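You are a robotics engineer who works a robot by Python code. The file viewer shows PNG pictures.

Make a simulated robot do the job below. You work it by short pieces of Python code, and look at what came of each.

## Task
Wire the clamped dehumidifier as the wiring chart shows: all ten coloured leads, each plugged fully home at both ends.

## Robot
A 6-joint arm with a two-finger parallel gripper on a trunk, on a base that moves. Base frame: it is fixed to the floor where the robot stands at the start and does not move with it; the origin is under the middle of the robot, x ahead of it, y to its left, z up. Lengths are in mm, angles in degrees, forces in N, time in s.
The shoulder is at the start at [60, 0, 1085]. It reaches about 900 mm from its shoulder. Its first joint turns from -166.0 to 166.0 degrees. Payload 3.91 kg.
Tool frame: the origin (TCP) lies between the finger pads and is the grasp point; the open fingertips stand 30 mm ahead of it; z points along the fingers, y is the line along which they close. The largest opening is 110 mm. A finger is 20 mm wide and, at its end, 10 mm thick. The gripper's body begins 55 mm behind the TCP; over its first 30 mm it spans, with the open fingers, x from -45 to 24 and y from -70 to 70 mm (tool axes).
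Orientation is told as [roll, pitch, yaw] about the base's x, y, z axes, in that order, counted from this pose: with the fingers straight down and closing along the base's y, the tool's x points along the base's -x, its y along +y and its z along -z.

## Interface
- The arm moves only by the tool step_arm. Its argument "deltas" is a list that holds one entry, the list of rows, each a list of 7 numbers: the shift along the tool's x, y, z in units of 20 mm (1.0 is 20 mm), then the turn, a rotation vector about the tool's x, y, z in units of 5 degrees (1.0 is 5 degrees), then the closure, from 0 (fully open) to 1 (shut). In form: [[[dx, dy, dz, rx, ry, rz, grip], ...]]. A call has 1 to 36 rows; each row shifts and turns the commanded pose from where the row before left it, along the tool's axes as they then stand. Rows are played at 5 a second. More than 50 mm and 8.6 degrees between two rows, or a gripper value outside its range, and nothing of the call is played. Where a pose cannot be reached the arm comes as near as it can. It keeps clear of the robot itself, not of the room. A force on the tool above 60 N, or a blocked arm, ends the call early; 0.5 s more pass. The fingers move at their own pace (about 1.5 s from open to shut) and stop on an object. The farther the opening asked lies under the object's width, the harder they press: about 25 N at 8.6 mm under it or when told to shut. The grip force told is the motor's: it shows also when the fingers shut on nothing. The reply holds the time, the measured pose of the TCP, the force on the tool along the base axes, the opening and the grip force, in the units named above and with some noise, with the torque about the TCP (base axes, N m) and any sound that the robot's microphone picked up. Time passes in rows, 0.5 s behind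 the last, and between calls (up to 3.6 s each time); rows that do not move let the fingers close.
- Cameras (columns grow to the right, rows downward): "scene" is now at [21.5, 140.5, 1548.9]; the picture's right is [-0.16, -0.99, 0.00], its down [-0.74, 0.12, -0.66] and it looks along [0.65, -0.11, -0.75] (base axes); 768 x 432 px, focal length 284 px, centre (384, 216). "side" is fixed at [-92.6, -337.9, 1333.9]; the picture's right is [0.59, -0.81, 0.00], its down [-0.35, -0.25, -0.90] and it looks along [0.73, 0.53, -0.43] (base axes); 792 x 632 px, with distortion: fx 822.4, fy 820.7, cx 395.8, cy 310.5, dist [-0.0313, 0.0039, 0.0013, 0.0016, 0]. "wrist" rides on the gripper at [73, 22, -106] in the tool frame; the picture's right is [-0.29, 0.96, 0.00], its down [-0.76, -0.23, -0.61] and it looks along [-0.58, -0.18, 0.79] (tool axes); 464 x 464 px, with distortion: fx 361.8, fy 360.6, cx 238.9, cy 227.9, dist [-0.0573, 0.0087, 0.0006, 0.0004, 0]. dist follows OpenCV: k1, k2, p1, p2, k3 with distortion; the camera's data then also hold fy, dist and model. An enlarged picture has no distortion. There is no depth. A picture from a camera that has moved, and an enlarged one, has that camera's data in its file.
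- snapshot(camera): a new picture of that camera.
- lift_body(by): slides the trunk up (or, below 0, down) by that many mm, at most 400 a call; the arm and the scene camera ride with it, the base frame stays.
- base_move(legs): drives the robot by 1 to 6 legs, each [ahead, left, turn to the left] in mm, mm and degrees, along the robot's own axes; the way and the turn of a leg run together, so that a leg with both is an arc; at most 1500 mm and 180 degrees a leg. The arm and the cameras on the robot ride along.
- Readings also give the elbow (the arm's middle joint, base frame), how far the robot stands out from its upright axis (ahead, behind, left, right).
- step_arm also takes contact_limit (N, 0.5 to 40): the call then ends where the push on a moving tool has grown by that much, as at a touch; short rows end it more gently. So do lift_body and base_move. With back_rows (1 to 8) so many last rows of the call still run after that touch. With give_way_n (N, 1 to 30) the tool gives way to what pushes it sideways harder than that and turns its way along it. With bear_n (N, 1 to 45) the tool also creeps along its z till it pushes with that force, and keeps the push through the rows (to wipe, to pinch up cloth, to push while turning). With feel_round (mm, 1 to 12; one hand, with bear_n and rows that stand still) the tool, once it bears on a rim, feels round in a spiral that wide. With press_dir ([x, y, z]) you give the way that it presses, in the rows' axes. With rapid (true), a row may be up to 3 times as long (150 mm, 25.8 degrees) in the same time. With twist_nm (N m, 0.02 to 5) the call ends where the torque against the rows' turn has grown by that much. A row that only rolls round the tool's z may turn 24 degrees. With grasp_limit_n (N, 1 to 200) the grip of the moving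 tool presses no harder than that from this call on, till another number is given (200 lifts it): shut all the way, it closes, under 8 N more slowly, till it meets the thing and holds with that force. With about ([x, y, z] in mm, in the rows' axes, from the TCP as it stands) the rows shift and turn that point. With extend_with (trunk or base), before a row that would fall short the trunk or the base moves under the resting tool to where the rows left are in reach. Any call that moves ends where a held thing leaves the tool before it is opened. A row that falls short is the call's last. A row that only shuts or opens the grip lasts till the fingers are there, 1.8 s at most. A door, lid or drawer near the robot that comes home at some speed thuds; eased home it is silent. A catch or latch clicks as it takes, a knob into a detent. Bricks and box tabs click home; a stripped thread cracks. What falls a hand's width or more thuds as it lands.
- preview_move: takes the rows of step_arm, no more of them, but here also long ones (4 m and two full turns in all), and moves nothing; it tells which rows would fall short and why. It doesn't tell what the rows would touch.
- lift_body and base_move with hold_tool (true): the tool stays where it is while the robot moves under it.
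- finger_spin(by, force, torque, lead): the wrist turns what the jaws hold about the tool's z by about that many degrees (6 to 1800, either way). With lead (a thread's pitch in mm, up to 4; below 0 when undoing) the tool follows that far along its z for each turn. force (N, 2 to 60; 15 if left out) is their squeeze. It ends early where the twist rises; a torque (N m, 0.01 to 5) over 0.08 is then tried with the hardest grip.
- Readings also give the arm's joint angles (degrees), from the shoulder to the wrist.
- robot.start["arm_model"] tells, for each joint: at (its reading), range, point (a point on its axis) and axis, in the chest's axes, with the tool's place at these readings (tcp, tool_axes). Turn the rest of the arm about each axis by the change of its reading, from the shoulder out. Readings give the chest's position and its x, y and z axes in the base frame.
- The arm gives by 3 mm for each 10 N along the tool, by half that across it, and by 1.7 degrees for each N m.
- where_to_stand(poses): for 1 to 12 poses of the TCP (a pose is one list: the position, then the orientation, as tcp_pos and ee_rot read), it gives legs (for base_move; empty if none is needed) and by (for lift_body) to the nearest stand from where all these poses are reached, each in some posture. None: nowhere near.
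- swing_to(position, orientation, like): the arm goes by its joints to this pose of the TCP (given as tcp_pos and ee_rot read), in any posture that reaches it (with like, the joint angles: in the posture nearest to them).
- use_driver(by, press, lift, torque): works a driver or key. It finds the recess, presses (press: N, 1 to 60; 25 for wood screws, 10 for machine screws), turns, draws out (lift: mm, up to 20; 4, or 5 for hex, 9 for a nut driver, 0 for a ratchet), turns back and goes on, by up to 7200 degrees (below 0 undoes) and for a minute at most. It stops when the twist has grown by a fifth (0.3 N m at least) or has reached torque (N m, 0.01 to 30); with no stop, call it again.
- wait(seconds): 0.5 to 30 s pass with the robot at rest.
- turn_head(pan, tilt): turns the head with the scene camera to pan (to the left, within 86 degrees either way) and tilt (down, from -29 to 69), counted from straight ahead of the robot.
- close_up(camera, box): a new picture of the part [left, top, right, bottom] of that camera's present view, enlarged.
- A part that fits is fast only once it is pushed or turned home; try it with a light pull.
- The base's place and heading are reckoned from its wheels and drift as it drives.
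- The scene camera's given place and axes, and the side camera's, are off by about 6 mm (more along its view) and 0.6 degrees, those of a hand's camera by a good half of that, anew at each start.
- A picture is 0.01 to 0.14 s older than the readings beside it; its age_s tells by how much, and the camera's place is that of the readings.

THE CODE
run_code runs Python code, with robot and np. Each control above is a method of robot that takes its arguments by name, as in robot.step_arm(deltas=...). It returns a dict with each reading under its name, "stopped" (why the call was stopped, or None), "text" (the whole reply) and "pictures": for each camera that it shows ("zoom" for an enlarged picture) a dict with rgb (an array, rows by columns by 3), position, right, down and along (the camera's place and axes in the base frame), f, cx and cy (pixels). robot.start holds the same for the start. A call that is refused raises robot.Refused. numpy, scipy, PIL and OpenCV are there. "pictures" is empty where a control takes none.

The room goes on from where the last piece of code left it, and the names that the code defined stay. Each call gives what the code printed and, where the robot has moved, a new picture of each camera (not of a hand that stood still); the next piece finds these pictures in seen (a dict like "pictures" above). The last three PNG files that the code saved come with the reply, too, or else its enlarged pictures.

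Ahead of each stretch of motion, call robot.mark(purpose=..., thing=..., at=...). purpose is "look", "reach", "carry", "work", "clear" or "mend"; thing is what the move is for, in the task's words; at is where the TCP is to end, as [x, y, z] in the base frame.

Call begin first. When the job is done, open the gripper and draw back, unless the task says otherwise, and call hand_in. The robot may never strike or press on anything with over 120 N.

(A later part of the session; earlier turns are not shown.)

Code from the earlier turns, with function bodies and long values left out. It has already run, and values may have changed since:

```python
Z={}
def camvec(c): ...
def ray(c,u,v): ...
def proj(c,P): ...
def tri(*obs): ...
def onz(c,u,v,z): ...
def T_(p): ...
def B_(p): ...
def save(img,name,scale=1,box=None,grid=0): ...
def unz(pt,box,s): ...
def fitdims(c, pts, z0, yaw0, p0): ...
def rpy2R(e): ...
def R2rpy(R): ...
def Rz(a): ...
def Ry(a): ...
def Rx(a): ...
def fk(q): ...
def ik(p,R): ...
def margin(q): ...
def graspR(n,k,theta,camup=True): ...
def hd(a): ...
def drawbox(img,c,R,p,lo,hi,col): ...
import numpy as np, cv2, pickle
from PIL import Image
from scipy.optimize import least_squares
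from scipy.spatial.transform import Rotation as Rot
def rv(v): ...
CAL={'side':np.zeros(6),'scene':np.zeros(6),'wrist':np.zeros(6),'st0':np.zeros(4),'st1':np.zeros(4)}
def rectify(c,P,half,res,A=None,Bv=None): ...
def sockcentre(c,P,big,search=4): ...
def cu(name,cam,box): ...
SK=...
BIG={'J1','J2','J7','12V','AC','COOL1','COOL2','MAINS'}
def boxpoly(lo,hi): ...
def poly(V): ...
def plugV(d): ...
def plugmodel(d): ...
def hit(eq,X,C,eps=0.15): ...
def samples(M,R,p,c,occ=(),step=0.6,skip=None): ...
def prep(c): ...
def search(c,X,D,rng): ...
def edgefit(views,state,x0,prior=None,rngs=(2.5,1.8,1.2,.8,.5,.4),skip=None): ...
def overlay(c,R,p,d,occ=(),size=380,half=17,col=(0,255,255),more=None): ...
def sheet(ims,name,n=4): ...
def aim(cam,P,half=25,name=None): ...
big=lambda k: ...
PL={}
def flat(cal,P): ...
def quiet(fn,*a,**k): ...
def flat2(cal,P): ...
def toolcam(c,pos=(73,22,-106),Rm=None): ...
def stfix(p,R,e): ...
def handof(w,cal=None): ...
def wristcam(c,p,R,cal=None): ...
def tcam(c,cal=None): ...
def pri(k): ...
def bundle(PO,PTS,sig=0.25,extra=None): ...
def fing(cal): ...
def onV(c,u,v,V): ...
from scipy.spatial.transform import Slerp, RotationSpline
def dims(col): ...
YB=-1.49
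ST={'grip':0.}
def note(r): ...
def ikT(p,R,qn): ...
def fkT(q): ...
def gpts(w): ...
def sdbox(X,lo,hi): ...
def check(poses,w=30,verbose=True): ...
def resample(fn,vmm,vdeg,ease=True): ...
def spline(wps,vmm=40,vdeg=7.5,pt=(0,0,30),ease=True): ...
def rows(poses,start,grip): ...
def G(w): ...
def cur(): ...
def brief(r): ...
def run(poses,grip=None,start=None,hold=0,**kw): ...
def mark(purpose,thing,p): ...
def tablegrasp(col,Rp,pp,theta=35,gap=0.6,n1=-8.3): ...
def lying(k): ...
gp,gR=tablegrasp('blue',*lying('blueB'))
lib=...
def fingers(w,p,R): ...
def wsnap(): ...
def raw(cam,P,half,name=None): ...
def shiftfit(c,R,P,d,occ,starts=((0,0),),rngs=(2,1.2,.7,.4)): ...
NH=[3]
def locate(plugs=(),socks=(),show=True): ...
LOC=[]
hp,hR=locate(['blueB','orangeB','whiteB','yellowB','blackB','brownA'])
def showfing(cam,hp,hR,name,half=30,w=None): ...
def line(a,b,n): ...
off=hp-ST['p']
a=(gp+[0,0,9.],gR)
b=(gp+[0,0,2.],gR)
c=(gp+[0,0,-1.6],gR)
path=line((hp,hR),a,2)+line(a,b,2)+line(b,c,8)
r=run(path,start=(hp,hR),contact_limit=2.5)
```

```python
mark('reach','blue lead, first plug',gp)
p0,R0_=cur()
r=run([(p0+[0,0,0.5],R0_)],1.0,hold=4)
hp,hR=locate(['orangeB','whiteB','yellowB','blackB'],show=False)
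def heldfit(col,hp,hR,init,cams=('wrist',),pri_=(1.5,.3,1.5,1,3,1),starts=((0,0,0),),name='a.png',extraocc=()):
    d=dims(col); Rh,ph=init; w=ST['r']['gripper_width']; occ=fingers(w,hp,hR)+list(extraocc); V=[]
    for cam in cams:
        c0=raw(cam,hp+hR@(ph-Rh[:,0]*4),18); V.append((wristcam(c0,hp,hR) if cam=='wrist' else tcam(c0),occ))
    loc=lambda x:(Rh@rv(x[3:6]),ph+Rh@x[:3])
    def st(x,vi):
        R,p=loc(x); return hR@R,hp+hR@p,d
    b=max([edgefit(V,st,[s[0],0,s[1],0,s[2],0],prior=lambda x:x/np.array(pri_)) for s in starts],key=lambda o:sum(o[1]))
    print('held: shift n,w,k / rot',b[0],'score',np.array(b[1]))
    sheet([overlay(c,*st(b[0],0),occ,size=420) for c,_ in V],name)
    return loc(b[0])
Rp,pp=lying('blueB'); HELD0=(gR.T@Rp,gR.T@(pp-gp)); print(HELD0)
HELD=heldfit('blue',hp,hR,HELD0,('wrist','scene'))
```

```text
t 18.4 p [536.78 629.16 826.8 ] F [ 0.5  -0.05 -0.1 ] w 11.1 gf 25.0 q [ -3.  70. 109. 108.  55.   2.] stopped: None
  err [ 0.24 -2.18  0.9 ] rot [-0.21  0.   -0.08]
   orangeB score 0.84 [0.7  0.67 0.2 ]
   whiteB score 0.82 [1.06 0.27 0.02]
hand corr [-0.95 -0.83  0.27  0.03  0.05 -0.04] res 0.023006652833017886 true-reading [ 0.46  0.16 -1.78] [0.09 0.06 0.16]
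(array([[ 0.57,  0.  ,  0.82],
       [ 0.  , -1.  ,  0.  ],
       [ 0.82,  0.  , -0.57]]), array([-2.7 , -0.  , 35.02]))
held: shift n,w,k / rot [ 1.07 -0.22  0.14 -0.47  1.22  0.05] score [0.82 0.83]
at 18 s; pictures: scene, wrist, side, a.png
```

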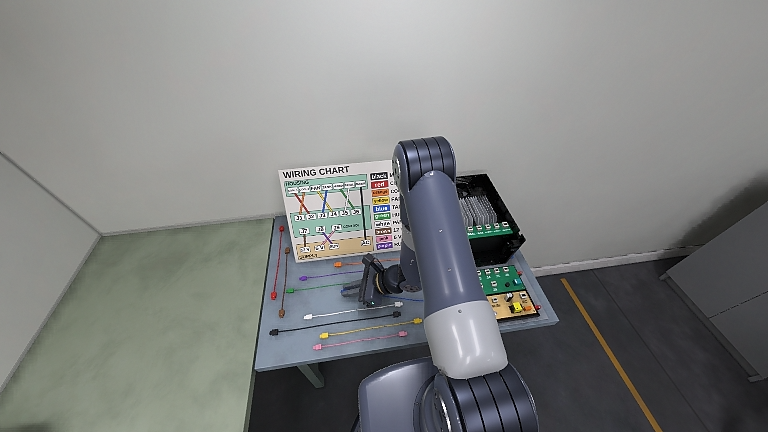

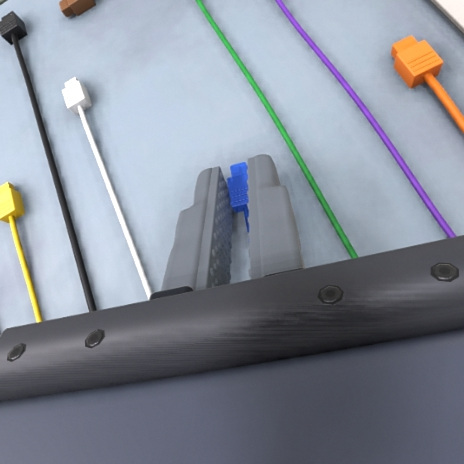

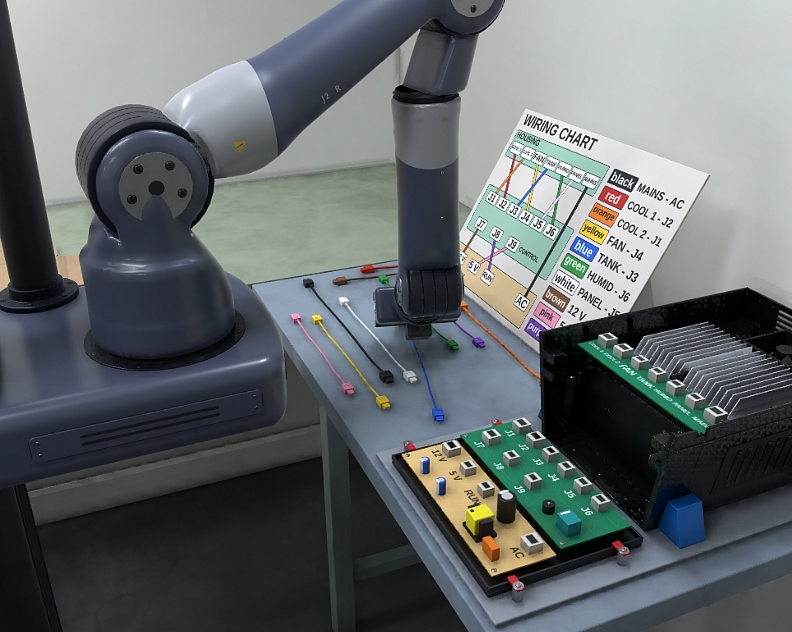

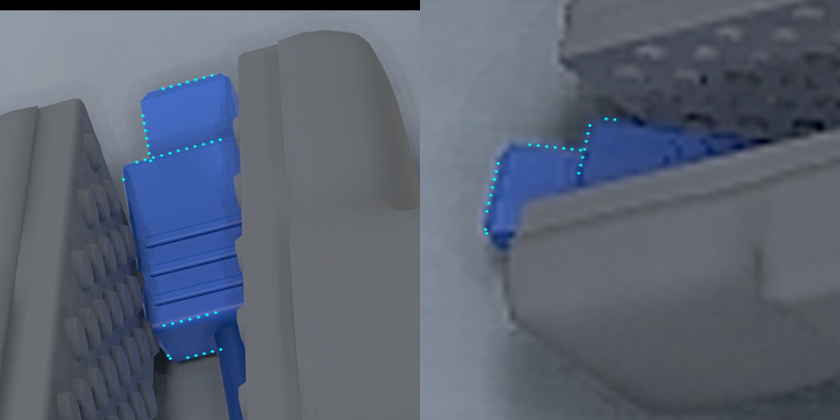

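```python
def plugR(n,k): return np.array([n,np.cross(k,n),k]).T
def handfor(Rp,pp,H): R=Rp@H[0].T; return pp-R@H[1],R
def pyR(yaw,pitch): return Rz(yaw)@Ry(pitch)   # plug: nose heading yaw, pitched down
p0,R0_=cur(); Rp,pp=R0_@HELD[0],p0+R0_@HELD[1]
wps=[cur(),(p0+[-3,-10,35],R0_),handfor(pyR(60,20),np.array([545,590,930.]),HELD),handfor(pyR(30,55),np.array([565,490,1010.]),HELD),handfor(pyR(YB,90),np.array([605,380,1020.]),HELD)]
path=spline(wps,vmm=28,vdeg=6); Q=check(path,12); print(np.round(Q[::3]))
print(robot.preview_move(deltas=[rows(path,cur(),1)])['text'])
for k in ('COOL1','TANK','PANEL','MAINS'):
    for dz in (0,60): print(k,np.round(ikT(*handfor(pyR(YB,90),SK[k]+[0,0,dz],HELD),Q[-1])))
```

```text
24 rows; q end [  7.  52.  60.  -4. 102. 174.] margin -2 max dq [ 2.  7.  6. 17.  6. 21.] J6 [ 25. 102.] {'table': (11.3, 'tip', 0), 'chart': (34.6, 'cam', 23)}
[[ -2.  68. 110. 107.  55.   3.]
 [  0.  53. 117. 100.  48.  14.]
 [ -3.  34. 120.  82.  31.  46.]
 [ -6.  24. 116.  35.  27. 106.]
 [ -7.  22. 107.   7.  42. 144.]
 [ -4.  28.  96.  -1.  60. 158.]
 [  1.  37.  82.  -3.  78. 165.]
 [  6.  48.  66.  -3.  95. 172.]]
would fall short: row 24 (row 24: joint 6 at its end (1 is at the shoulder); short by 5.0 mm and 2.0 degrees; no clear posture reaches the last pose from here; it does with the base 71.0 mm ahead and 71.0 to the left; it does with the tool turned by [10.0, -7.0, -8.0] degrees about the base axes; with extend_with the robot looks for a place from which the rows are in reach)
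COOL1 [ 14.  66.  51.  -7.  96. 168.]
COOL1 [ 14.  61.  50.  -7. 102. 168.]
TANK [ 21.  70.  42. -11.  99. 161.]
TANK [ 21.  65.  42. -12. 105. 160.]
PANEL [ 26.  74.  34. -14. 103. 156.]
PANEL [ 26.  70.  33. -14. 108. 154.]
MAINS [ 28.  77.  28. -15. 105. 153.]
MAINS [ 28.  73.  27. -16. 111. 151.]
at 18 s; pictures: scene, wrist, side
```

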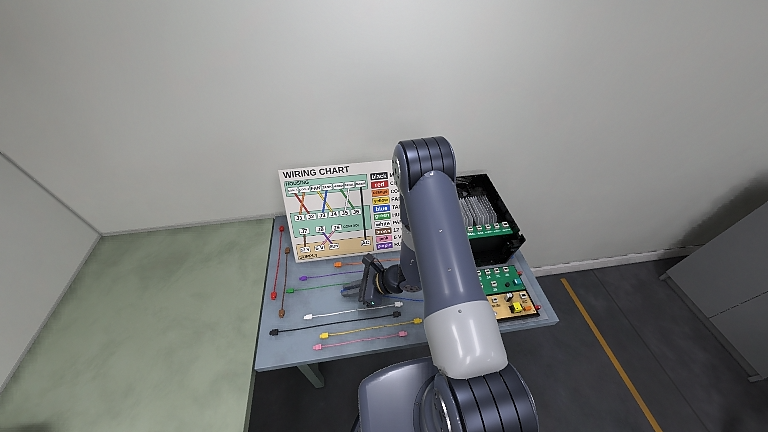

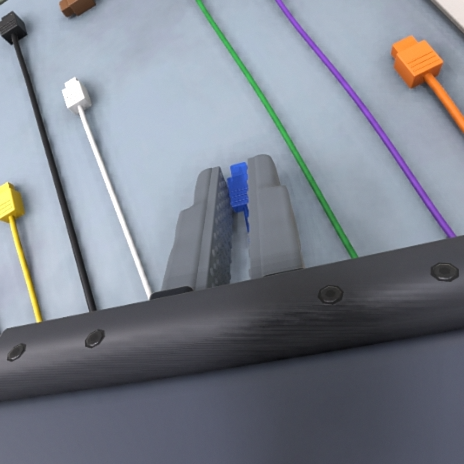

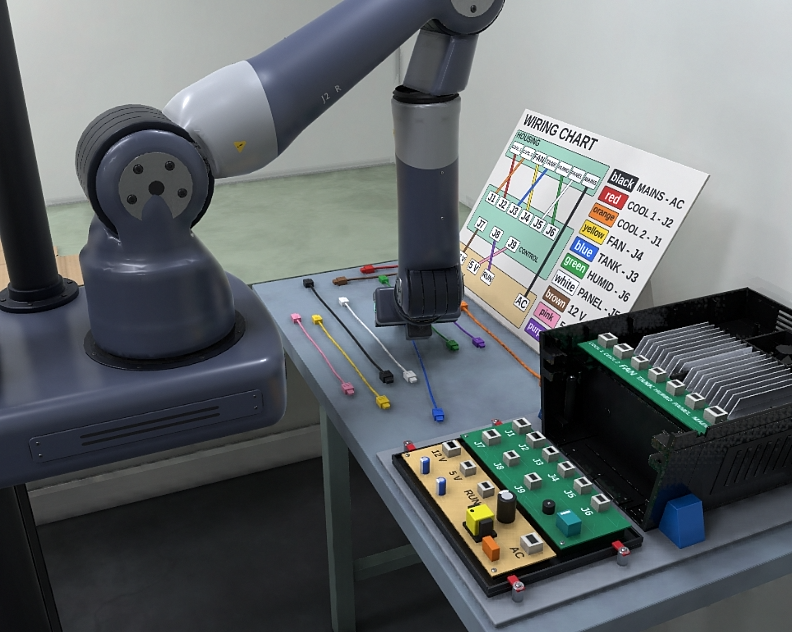

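```python
wps[-1]=handfor(pyR(14,78),np.array([590,420,1020.]),HELD)
path=spline(wps,vmm=24,vdeg=5.5); Q=check(path,12)
mark('carry','blue lead to TANK',handfor(pyR(YB,90),SK['TANK'],HELD)[0])
r=run(path,1.0,hold=2)
```

```text
23 rows; q end [  1.  41.  76.  -6.  84. 166.] margin 6 max dq [ 1.  6.  5. 16.  6. 19.] J6 [25. 84.] {'table': (9.9, 'tip', 0)}
t 23.8 p [ 604.85  425.67 1053.8 ] F [ 0.43 -0.33 -0.6 ] w 11.1 gf 24.9 q [  1.  40.  76.  -6.  84. 166.] stopped: None
  err [0.19 1.95 1.27] rot [-0.19 -0.23  0.04]
at 24 s; pictures: scene, wrist, side
```

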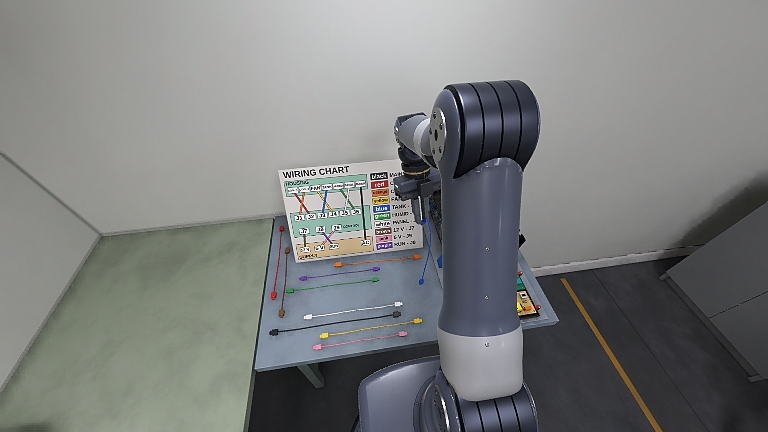

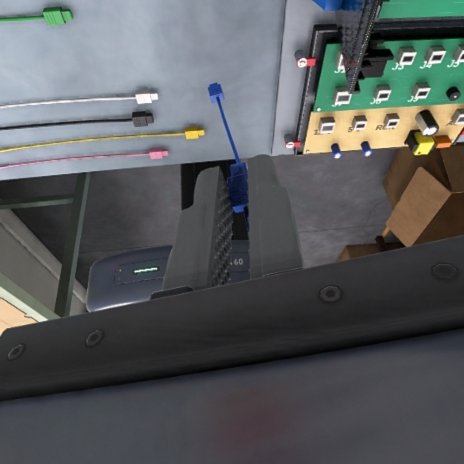

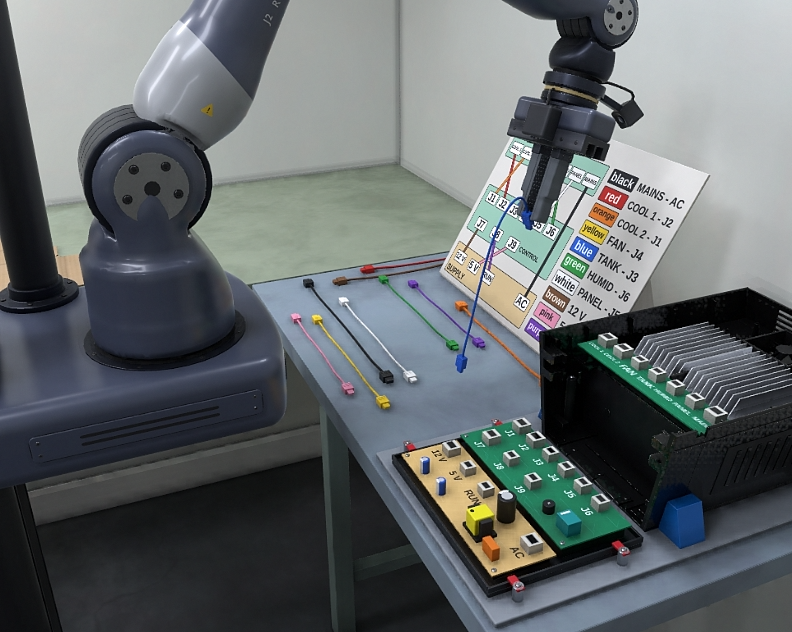

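```python
def T(c,cam):
    c=dict(c); c['cam']=cam; c['stand']='cur'; return tcam(c)
print(tri((T(seen['side'],'side'),461,362),(T(seen['scene'],'scene'),422,281),(T(seen['wrist'],'wrist'),215,93)))
a=cu('t1','side',[400,180,650,380]); b=cu('t2','scene',[380,195,480,295])
Image.fromarray(a['rgb']).save('a.png');Image.fromarray(b['rgb']).save('b.png')
r=note(robot.wait(seconds=2))
s=robot.snapshot(camera='side')['pictures']['side']
Image.fromarray(cu('t3','side',[400,180,650,380])['rgb']).save('c.png')
```

```text
(array([511.64, 428.03, 854.55]), [1.0, 1.7, 1.4])
at 28 s; pictures: scene, wrist, side, a.png, b.png, c.png
```

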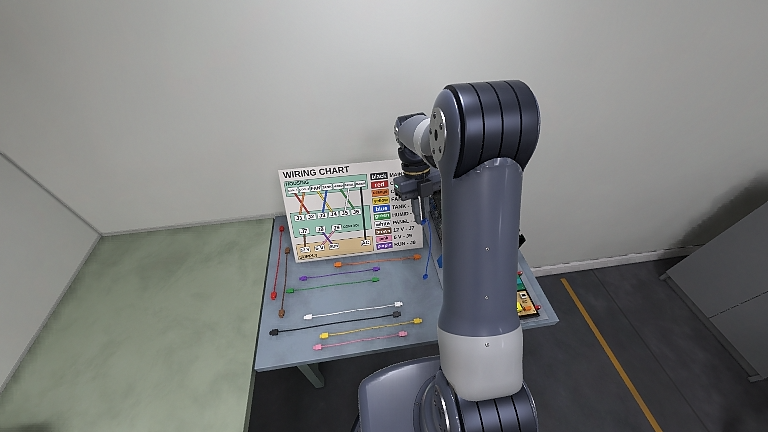

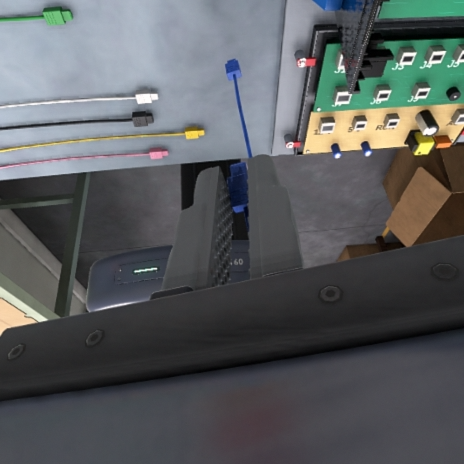

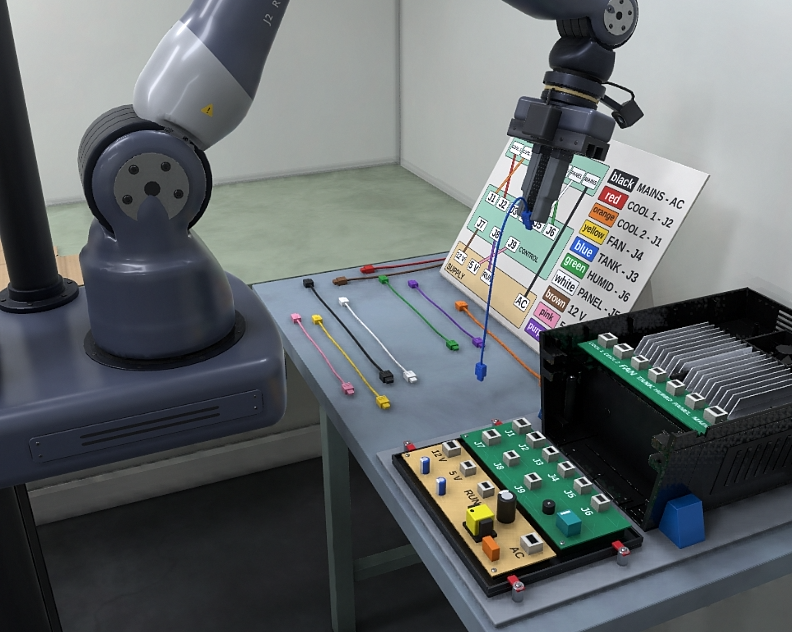

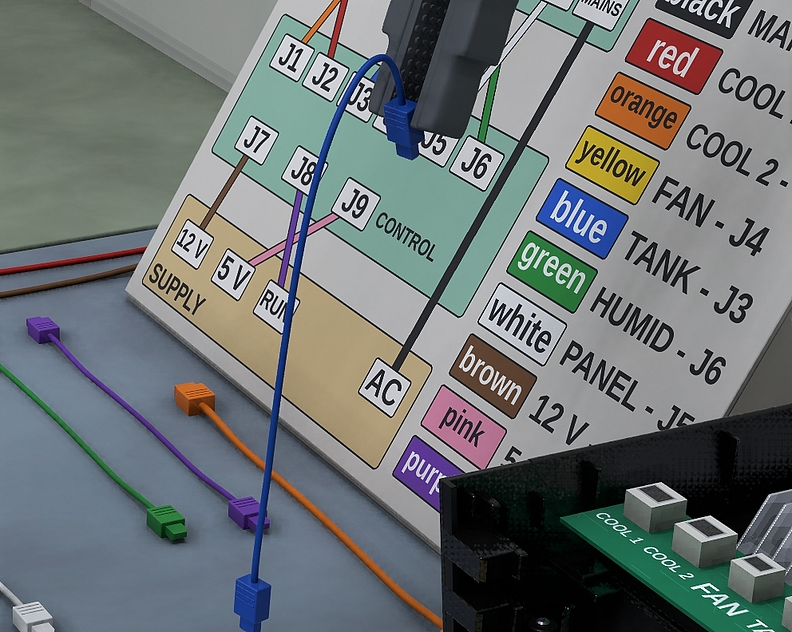

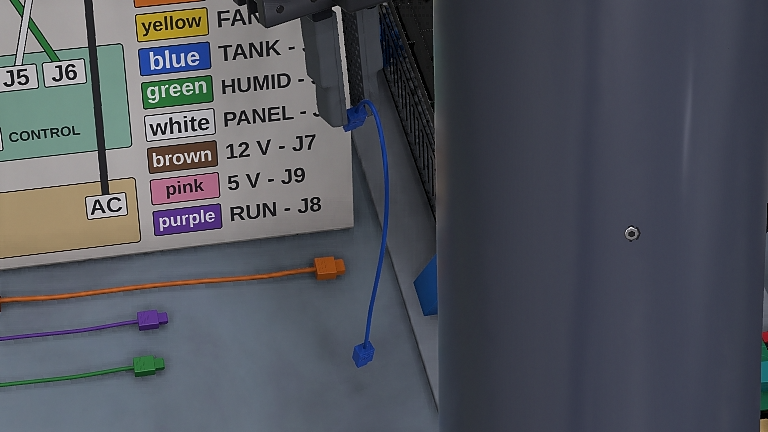

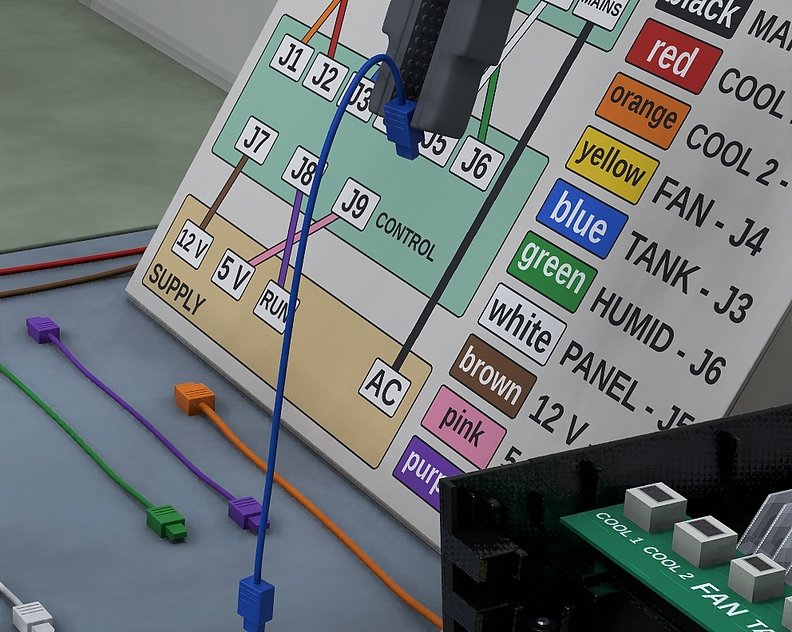

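```python
for k in 'J1 J2 J3 J4 J5 J6 J7 J8 J9 12V 5V RUN AC COOL1 TANK MAINS'.split():
    p,R=handfor(pyR(YB+180,90),SK[k],HELD); print(k,[np.round(q).astype(int).tolist() for q in ik(ST['cR'].T@(p-ST['cp']),ST['cR'].T@R)])
W_=lambda yaw,pit,P:handfor(pyR(yaw,pit),np.array(P,float),HELD)
wps=[cur(),W_(70,66,[545,450,1030]),W_(130,60,[490,470,1030]),W_(190,60,[450,450,1025]),W_(245,62,[445,420,1015])]
path1=spline(wps,vmm=20,vdeg=7); Q=check(path1,12); print(np.round(Q[::4]))
qs=ST['q'].copy(); ST['q']=Q[-1]
wps2=[path1[-1],W_(248,62,[452,400,975]),W_(240,68,[470,345,925]),W_(210,80,[495,285,885]),W_(YB+180,90,SK['J3']+[0,0,19])]
path2=spline(wps2,vmm=14,vdeg=4); Q=check(path2,12); print(np.round(Q[::2])); ST['q']=qs
```

```text
J1 [[35, 52, 125, 143, 31, -177], [35, 52, 125, -37, -31, 3]]
J2 [[40, 52, 122, 135, 29, -172], [40, 52, 122, -45, -29, 8]]
J3 [[44, 52, 119, 125, 28, -166], [44, 52, 119, -55, -28, 14]]
J4 [[48, 52, 115, 115, 27, -160], [48, 52, 115, -65, -27, 20]]
J5 [[51, 53, 111, 105, 26, -152], [51, 53, 111, -75, -26, 28]]
J6 [[54, 54, 107, 95, 27, -144], [54, 54, 107, -85, -27, 36]]
J7 [[42, 52, 130, 141, 36, 178], [42, 52, 130, -39, -36, -2]]
J8 [[49, 52, 125, 128, 32, -175], [49, 52, 125, -52, -32, 5]]
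J9 [[54, 52, 119, 114, 29, -166], [54, 52, 119, -66, -29, 14]]
12V [[49, 56, 135, 141, 42, 168], [49, 56, 135, -39, -42, -12]]
5V [[56, 54, 130, 130, 37, 174], [56, 54, 130, -50, -37, -6]]
RUN [[61, 53, 125, 118, 33, -177], [61, 53, 125, -62, -33, 3]]
AC [[68, 54, 112, 90, 31, -154], [68, 54, 112, -90, -31, 26]]
COOL1 [[24, 39, 111, 99, 13, -119], [24, 39, 111, -81, -13, 61]]
TANK [[36, 43, 103, 74, 19, -103], [36, 43, 103, -106, -19, 77]]
MAINS [[45, 47, 92, 59, 27, -94], [45, 47, 92, -121, -27, 86]]
36 rows; q end [ 13.   8. 121.   7.  50. -83.] margin 7 max dq [1. 2. 3. 1. 3. 9.] J6 [49. 84.] {}
[[  0.  40.  77.  -6.  84. 165.]
 [ -3.  32.  87.  -9.  74. 145.]
 [ -6.  24.  98. -10.  63. 122.]
 [ -6.  17. 106.  -8.  56.  95.]
 [ -6.  13. 112.  -5.  53.  66.]
 [ -4.   9. 116.  -3.  52.  36.]
 [ -1.   6. 121.  -1.  50.   4.]
 [  4.   5. 122.   3.  49. -31.]
 [ 10.   7. 122.   6.  49. -66.]]
28 rows; q end [  44.   48.  120.  120.   26. -161.] margin 11 max dq [3. 2. 1. 9. 2. 5.] J6 [24. 49.] {'boards': (27.3, 'tip', 27)}
[[  13.    9.  121.    8.   49.  -84.]
 [  15.   13.  122.    8.   45.  -88.]
 [  18.   18.  121.    9.   41.  -93.]
 [  22.   22.  120.   13.   38.  -99.]
 [  27.   27.  119.   17.   36. -105.]
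 [  32.   31.  117.   24.   34. -110.]
 [  36.   34.  116.   32.   33. -114.]
 [  39.   36.  115.   39.   32. -117.]
 [  42.   39.  115.   48.   30. -120.]
 [  43.   40.  116.   58.   28. -125.]
 [  44.   42.  117.   71.   26. -132.]
 [  45.   44.  118.   86.   24. -142.]
 [  45.   46.  119.  104.   25. -152.]
 [  44.   48.  120.  118.   26. -160.]]
at 28 s; pictures: none, as the robot has not moved
```

```python
mark('carry','blue lead to J3',handfor(pyR(YB+180,90),SK['J3'],HELD)[0])
r=run(path1,1.0)
Image.fromarray(cu('t3','side',[300,200,550,400])['rgb']).save('c.png')
```

```text
t 36.0 p [ 441.02  415.68 1051.3 ] F [ 0.54 -0.72 -1.  ] w 11.2 gf 25.1 q [ 13.   8. 121.   7.  50. -83.] stopped: None
  err [-1.69  0.76  0.86] rot [-0.08  0.24 -0.27]
at 36 s; pictures: scene, wrist, side, c.png
```

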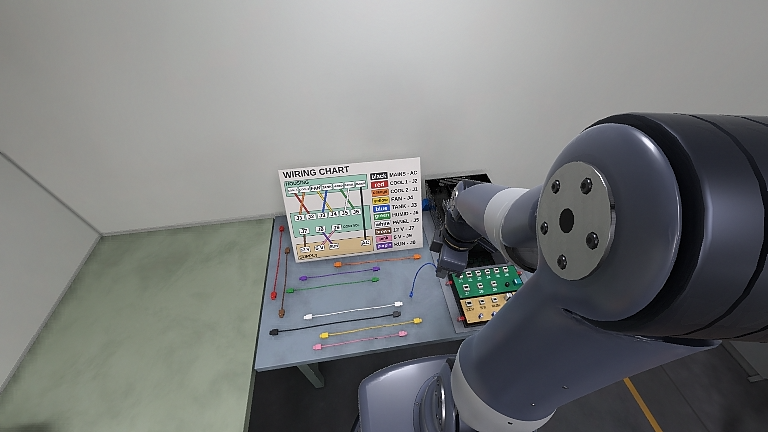

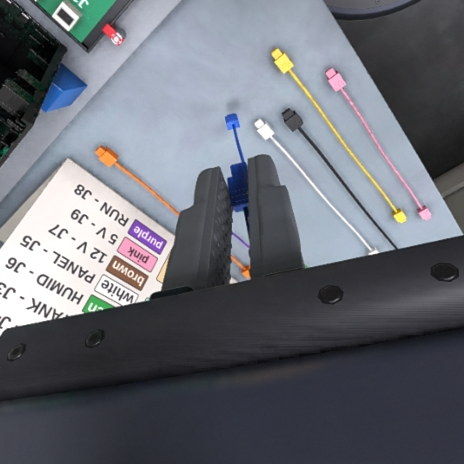

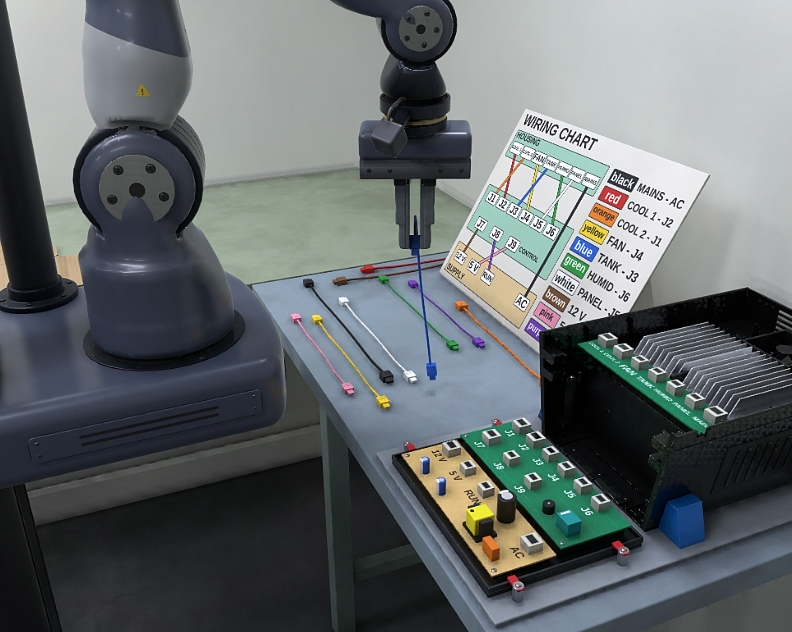

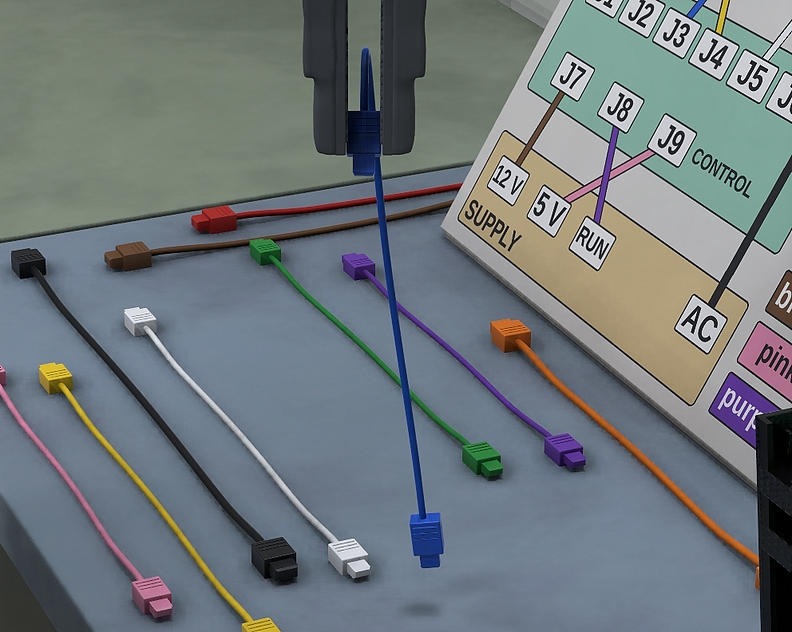

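```python
r=run(path2,1.0,start=path1[-1],hold=2)
hp,hR=locate(socks=['J1','J2','J3','J4','J5','J6','J7','J8','J9','COOL1','TANK'],show=False)
HELD=heldfit('blue',hp,hR,HELD,('wrist','side'))
Rp,pp=hR@HELD[0],hp+hR@HELD[1]; print('nose tip - socket',pp+Rp[:,0]*7.3-SK['J3'],'rot',np.degrees(Rot.from_matrix(Rp@pyR(YB+180,90).T).as_rotvec()))
Image.fromarray(cu('t3','side',[360,330,600,520])['rgb']).save('c.png')
```

```text
t 44.1 p [495.97 248.7  883.2 ] F [0.86 0.51 1.1 ] w 11.1 gf 25.5 q [  44.   48.  120.  122.   26. -162.] stopped: None
  err [-1.56  0.07 -1.59] rot [ 0.04  0.08 -0.29]
   J1 score 0.94 [0.86 0.81 0.  ]
   J2 score 0.93 [0.91 0.67 0.  ]
   J3 score 0.89 [0.55 0.44 0.  ]
   J4 score 0.92 [0.92 0.27 0.  ]
   J5 score 0.92 [0.93 0.02 0.  ]
   J6 score 0.92 [ 0.91 -0.24  0.  ]
   J7 score 0.94 [0.68 0.83 0.  ]
   J8 score 0.92 [0.63 0.58 0.  ]
   J9 score 0.93 [0.65 0.3  0.  ]
hand corr [ 0.04 -0.69 -0.6   0.04 -0.02  0.05] res 0.15474525256832025 true-reading [ 0.41  0.08 -1.08] [-0.17  0.01 -0.03]
held: shift n,w,k / rot [ 0.26  0.12 -0.38  0.43 -1.05  0.02] score [0.94 0.95]
nose tip - socket [-0.96 -0.17  8.74] rot [-0.11  1.13 -0.75]
at 44 s; pictures: scene, wrist, side, a.png, c.png
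```

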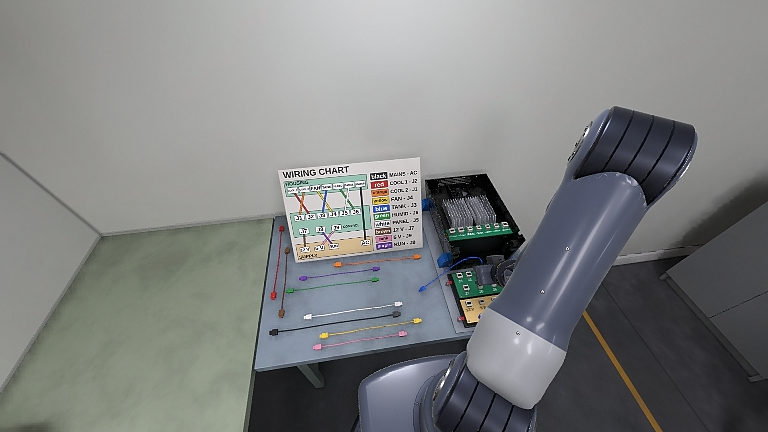

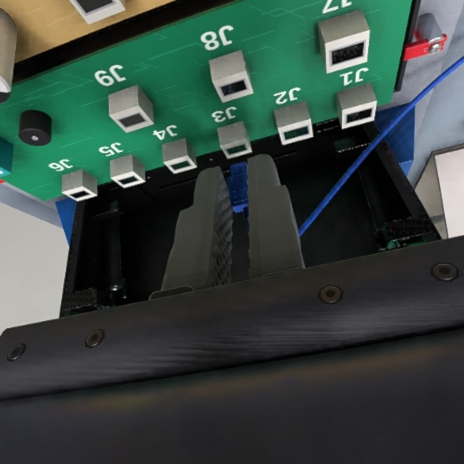

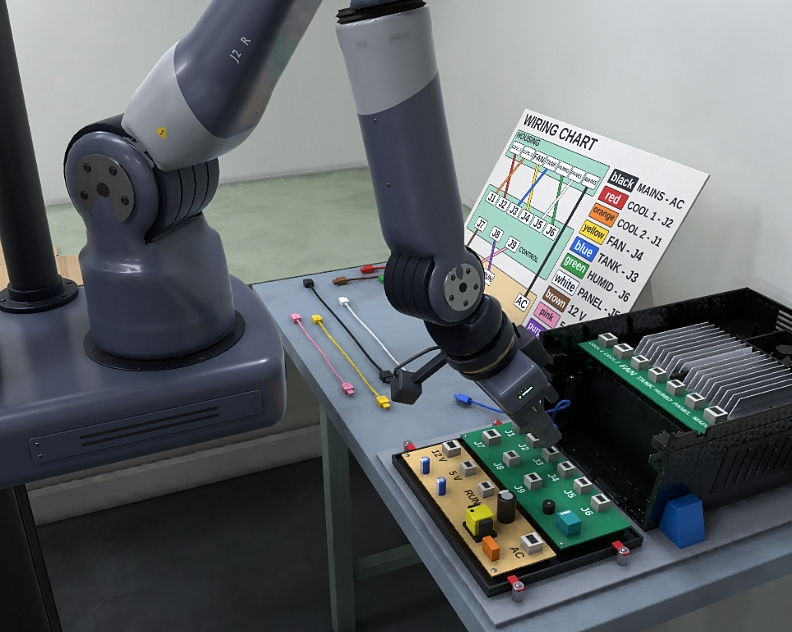

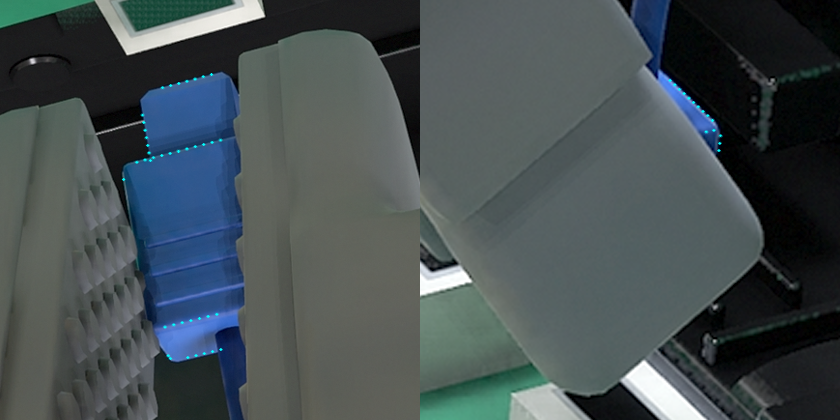

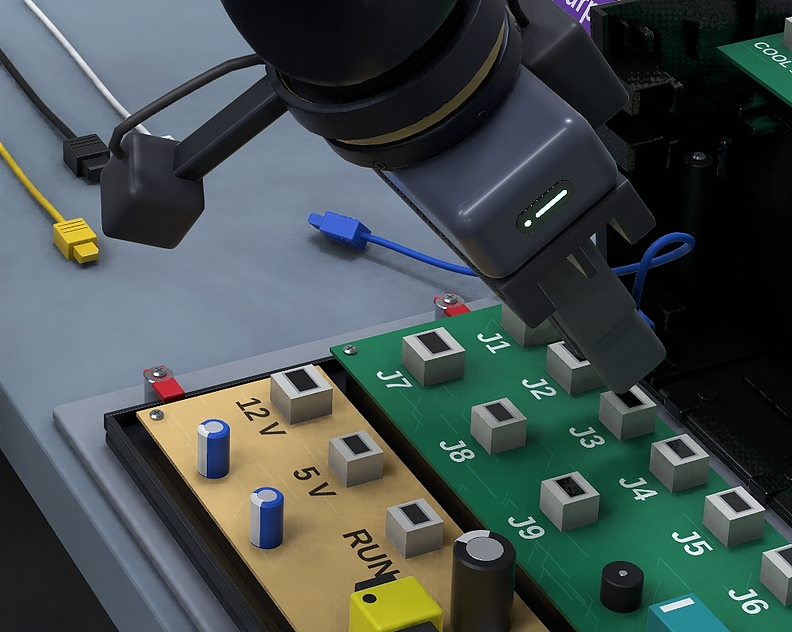

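```python
def sockR(k,far=False): return pyR(YB+(0 if far else 180),90)
def report(k,hp,hR,H,Rs=None):
    Rs=sockR(k) if Rs is None else Rs
    Rp,pp=hR@H[0],hp+hR@H[1]; e=pp+Rp[:,0]*7.3-SK[k]; print('tip-socket',e,'rot',np.degrees(Rot.from_matrix(Rp@Rs.T).as_rotvec())); return e
tg=handfor(sockR('J3'),SK['J3']+[0,0,7.3+2],HELD)
r=run(line((hp,hR),tg,3),1.0,start=(hp,hR),hold=2)
hp,hR=locate(socks=['J1','J2','J4','J5','J6','J7','J8','J9'],show=False)
H2=heldfit('blue',hp,hR,HELD,('wrist','side'))
report('J3',hp,hR,HELD);report('J3',hp,hR,H2)
```

```text
t 45.5 p [495.21 248.02 876.5 ] F [-0.6   0.23  0.3 ] w 11.1 gf 25.0 q [  45.   50.  119.  121.   28. -163.] stopped: None
  err [-1.41 -0.58  1.56] rot [0.35 0.12 0.31]
   J1 score 0.94 [ 0.97 -0.19  0.  ]
   J2 score 0.93 [ 1.2  -0.32  0.  ]
   J4 score 0.92 [ 1.46 -0.76  0.  ]
   J5 score 0.91 [ 1.67 -1.09  0.  ]
   J6 score 0.92 [ 1.84 -1.5   0.  ]
   J7 score 0.94 [ 0.88 -0.23  0.  ]
   J8 score 0.91 [ 1.01 -0.48  0.  ]
   J9 score 0.92 [ 1.21 -0.82  0.  ]
hand corr [-0.31  0.27 -0.6   0.14 -0.01 -0.04] res 0.04348444303333524 true-reading [ 0.25 -0.42 -0.9 ] [-0.1   0.07 -0.02]
held: shift n,w,k / rot [-0.04 -0.    0.07  0.15  0.03  0.17] score [0.91 0.96]
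tip-socket [-1.28 -0.73  2.59] rot [0.25 0.18 0.29]
tip-socket [-1.35 -0.75  2.63] rot [0.08 0.16 0.15]
at 45 s; pictures: scene, wrist, side, a.png
```

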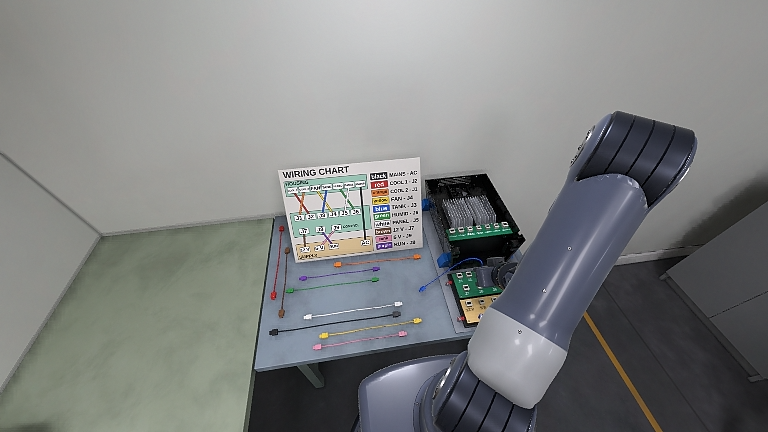

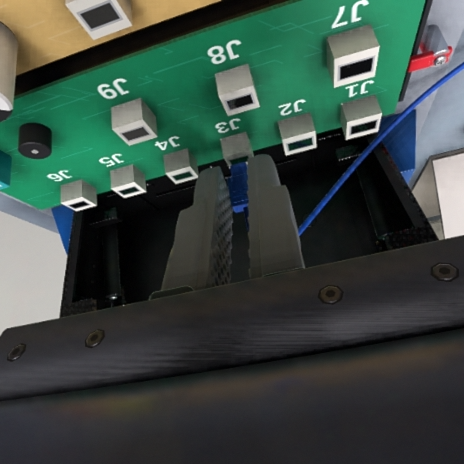

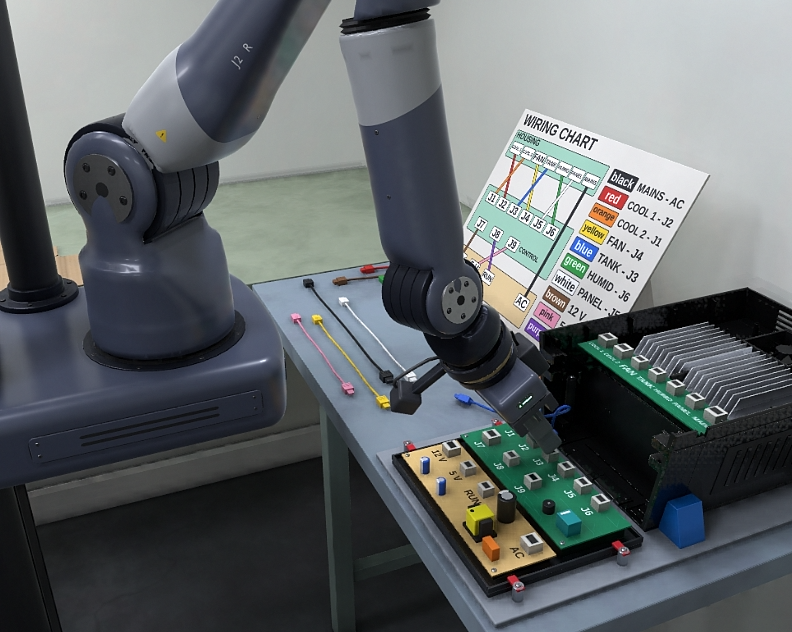

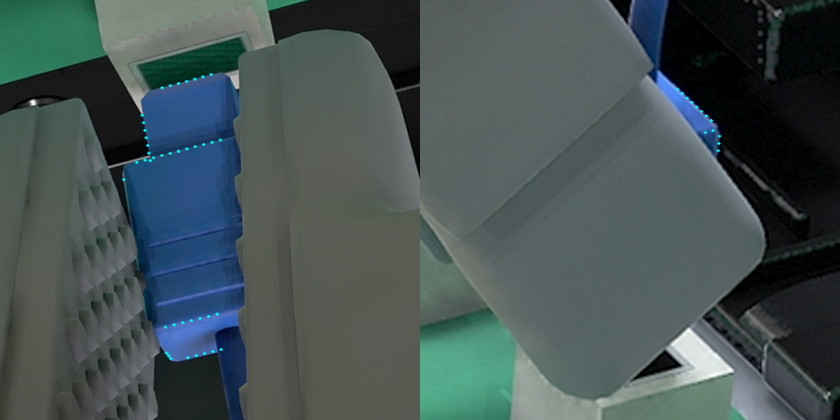

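```python
off=hp-ST['p']; p0,R0_=cur(); d=np.array([1.3,0.75,-0.8])
r=run(line((p0,R0_),(p0+d,R0_),2),1.0,hold=2); print('moved',ST['p']-p0, r['joint angles'])
p1=ST['p'].copy(); r=note(robot.wait(seconds=1)); print('after wait',ST['p']-p1)
hp,hR=locate(socks=['J1','J2','J4','J5','J6','J7','J8','J9'],show=False)
report('J3',hp,hR,HELD)
```

```text
t 46.5 p [496.   248.84 876.5 ] F [-0.12 -0.19  0.4 ] w 11.1 gf 25.1 q [  45.   50.  119.  122.   28. -164.] stopped: None
  err [-0.51  0.07  0.8 ] rot [ 0.  0. -0.]
moved [0.79 0.82 0.  ] [44.6, 50.3, 0.0, 119.3, 121.5, 28.2, -163.5]
after wait [0. 0. 0.]
   J1 score 0.93 [-0.28  0.87  0.  ]
   J2 score 0.93 [-0.34  1.09  0.  ]
   J4 score 0.91 [-0.61  1.6   0.  ]
   J5 score 0.91 [-0.73  1.91  0.  ]
   J6 score 0.91 [-0.86  2.23  0.  ]
   J7 score 0.94 [0.06 0.95 0.  ]
   J8 score 0.91 [-0.13  1.27  0.  ]
   J9 score 0.93 [-0.23  1.65  0.  ]
hand corr [-0.72 -1.06  0.69 -0.09 -0.01  0.06] res 0.03738078118667615 true-reading [ 1.35  0.03 -1.38] [-0.07  0.05  0.  ]
tip-socket [0.63 0.57 2.11] rot [0.28 0.16 0.31]
at 48 s; pictures: scene, wrist, side, 270_zoom.png, 272_zoom.png, 274_zoom.png
```

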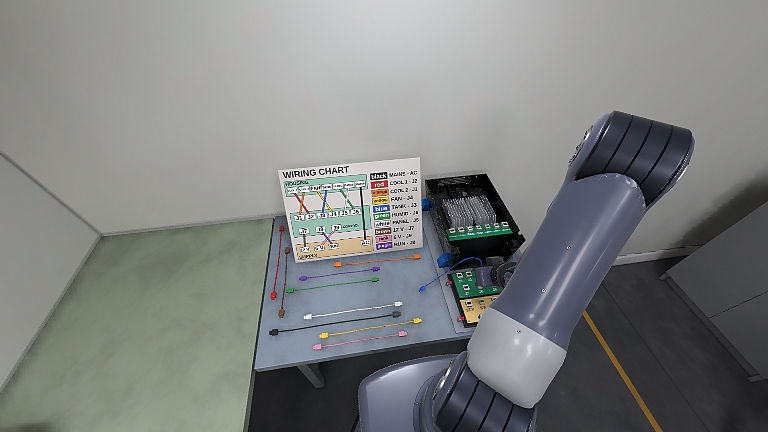

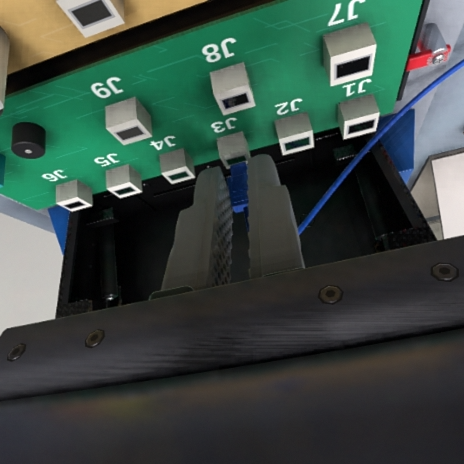

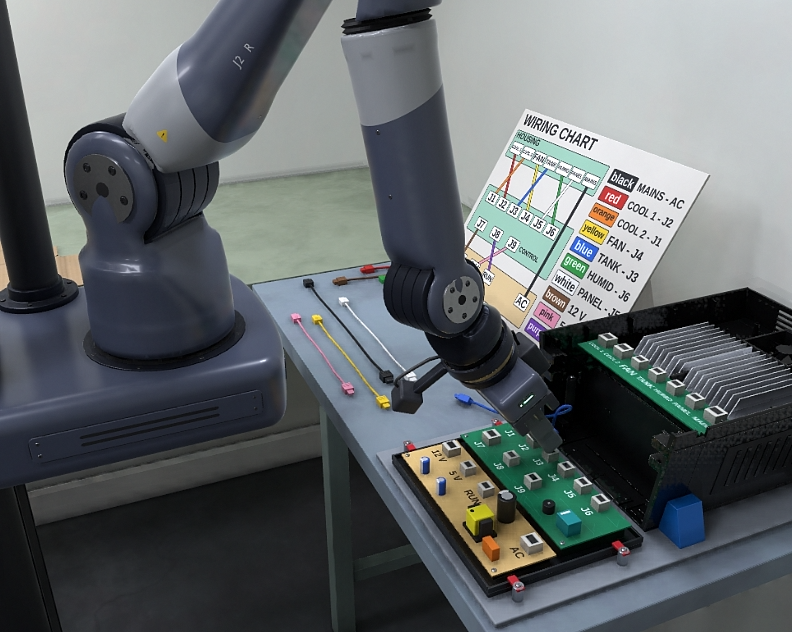

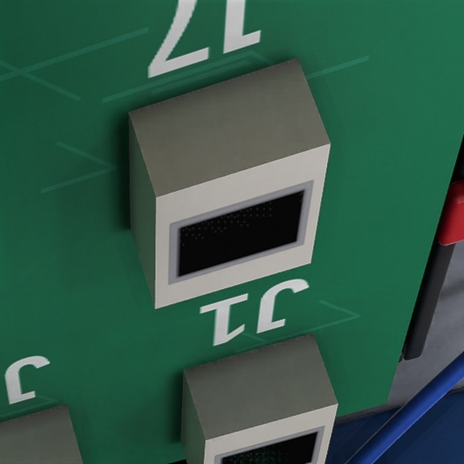

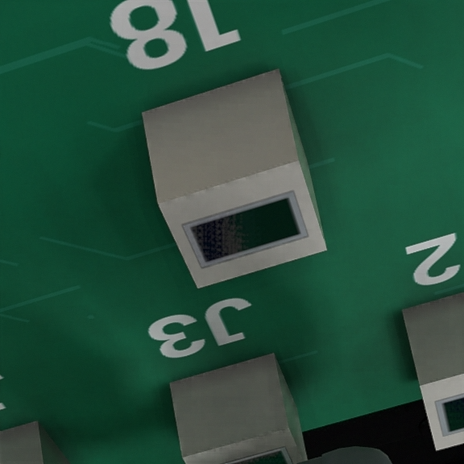

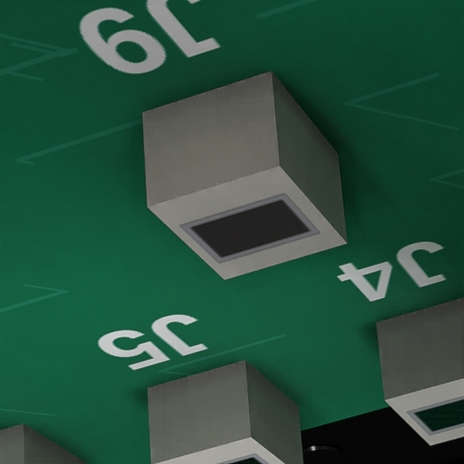

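```python
mark('work','blue plug into J3',handfor(sockR('J3'),SK['J3'],HELD)[0])
p0,R0_=cur()
a=(p0+[-.3,-.3,-1.5],R0_); b=(p0+[-.3,-.3,-11.5],R0_)
r=run(line((p0,R0_),a,1)+line(a,b,12),1.0,contact_limit=10); print(r['text'])
hp,hR=locate(socks=['J1','J2','J4','J5','J6','J7','J8','J9'],show=False)
H2=heldfit('blue',hp,hR,HELD,('wrist','side'))
report('J3',hp,hR,HELD);report('J3',hp,hR,H2)
```

```text
t 50.4 p [496.27 248.19 865.2 ] F [-1.71  0.15  5.4 ] w 11.1 gf 24.8 q [  45.   52.  119.  124.   30. -166.] stopped: None heard: snap
  err [ 0.57 -0.35  0.2 ] rot [-0.01 -0.4   0.  ]
clock: 50.4
tcp_pos: [553.5, -39.0, 865.2]
ee_rot: [0.5, -35.1, -32.1]
ft_force: [-1.4, 1.0, 5.4]
torque: [-0.06, -0.1, -0.02]
gripper_width: 11.1
gripper_force: 24.8
joint angles: [44.9, 52.4, 0.0, 118.8, 123.8, 29.5, -166.5]
elbow: [449.6, 43.5, 1370.9]
joints allow a turn about the tool's z of: [340.0, 0.0]
trunk travel left (down, up): [-565.0, 25.0]
robot x, y, heading: [333.3, 332.8, -31.6]
stands out: [410.0, 296.0, 296.0, 296.0]
chest position: [333.6, 337.2, 1124.7]
chest axes: [[0.8514, -0.5245, -0.0001], [0.5245, 0.8514, 0.0001], [0.0001, -0.0002, 1.0]]
head pan, tilt: [-9.2, 48.5]
heard: snap
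   J1 score 0.94 [-0.18  0.1   0.  ]
   J2 score 0.93 [-0.03  0.17  0.  ]
   J4 score 0.88 [0.08 0.21 0.  ]
   J5 score 0.91 [0.17 0.19 0.  ]
   J6 score 0.91 [0.26 0.13 0.  ]
   J7 score 0.94 [-0.05  0.07  0.  ]
   J8 score 0.90 [-0.02  0.17  0.  ]
   J9 score 0.92 [0.1  0.21 0.  ]
hand corr [-0.18 -0.18  0.1   0.06  0.02 -0.03] res 0.025081952378665336 true-reading [0.62 0.06 0.  ] [-0.09  0.09  0.04]
held: shift n,w,k / rot [ 0.    0.08 -0.31  0.04  0.91  0.49] score [0.59 0.72]
tip-socket [ 0.39 -0.06 -7.66] rot [ 0.25 -0.2   0.35]
tip-socket [ 0.82 -0.21 -7.66] rot [-0.26 -1.09  0.31]
at 50 s; pictures: scene, wrist, side, a.png
```

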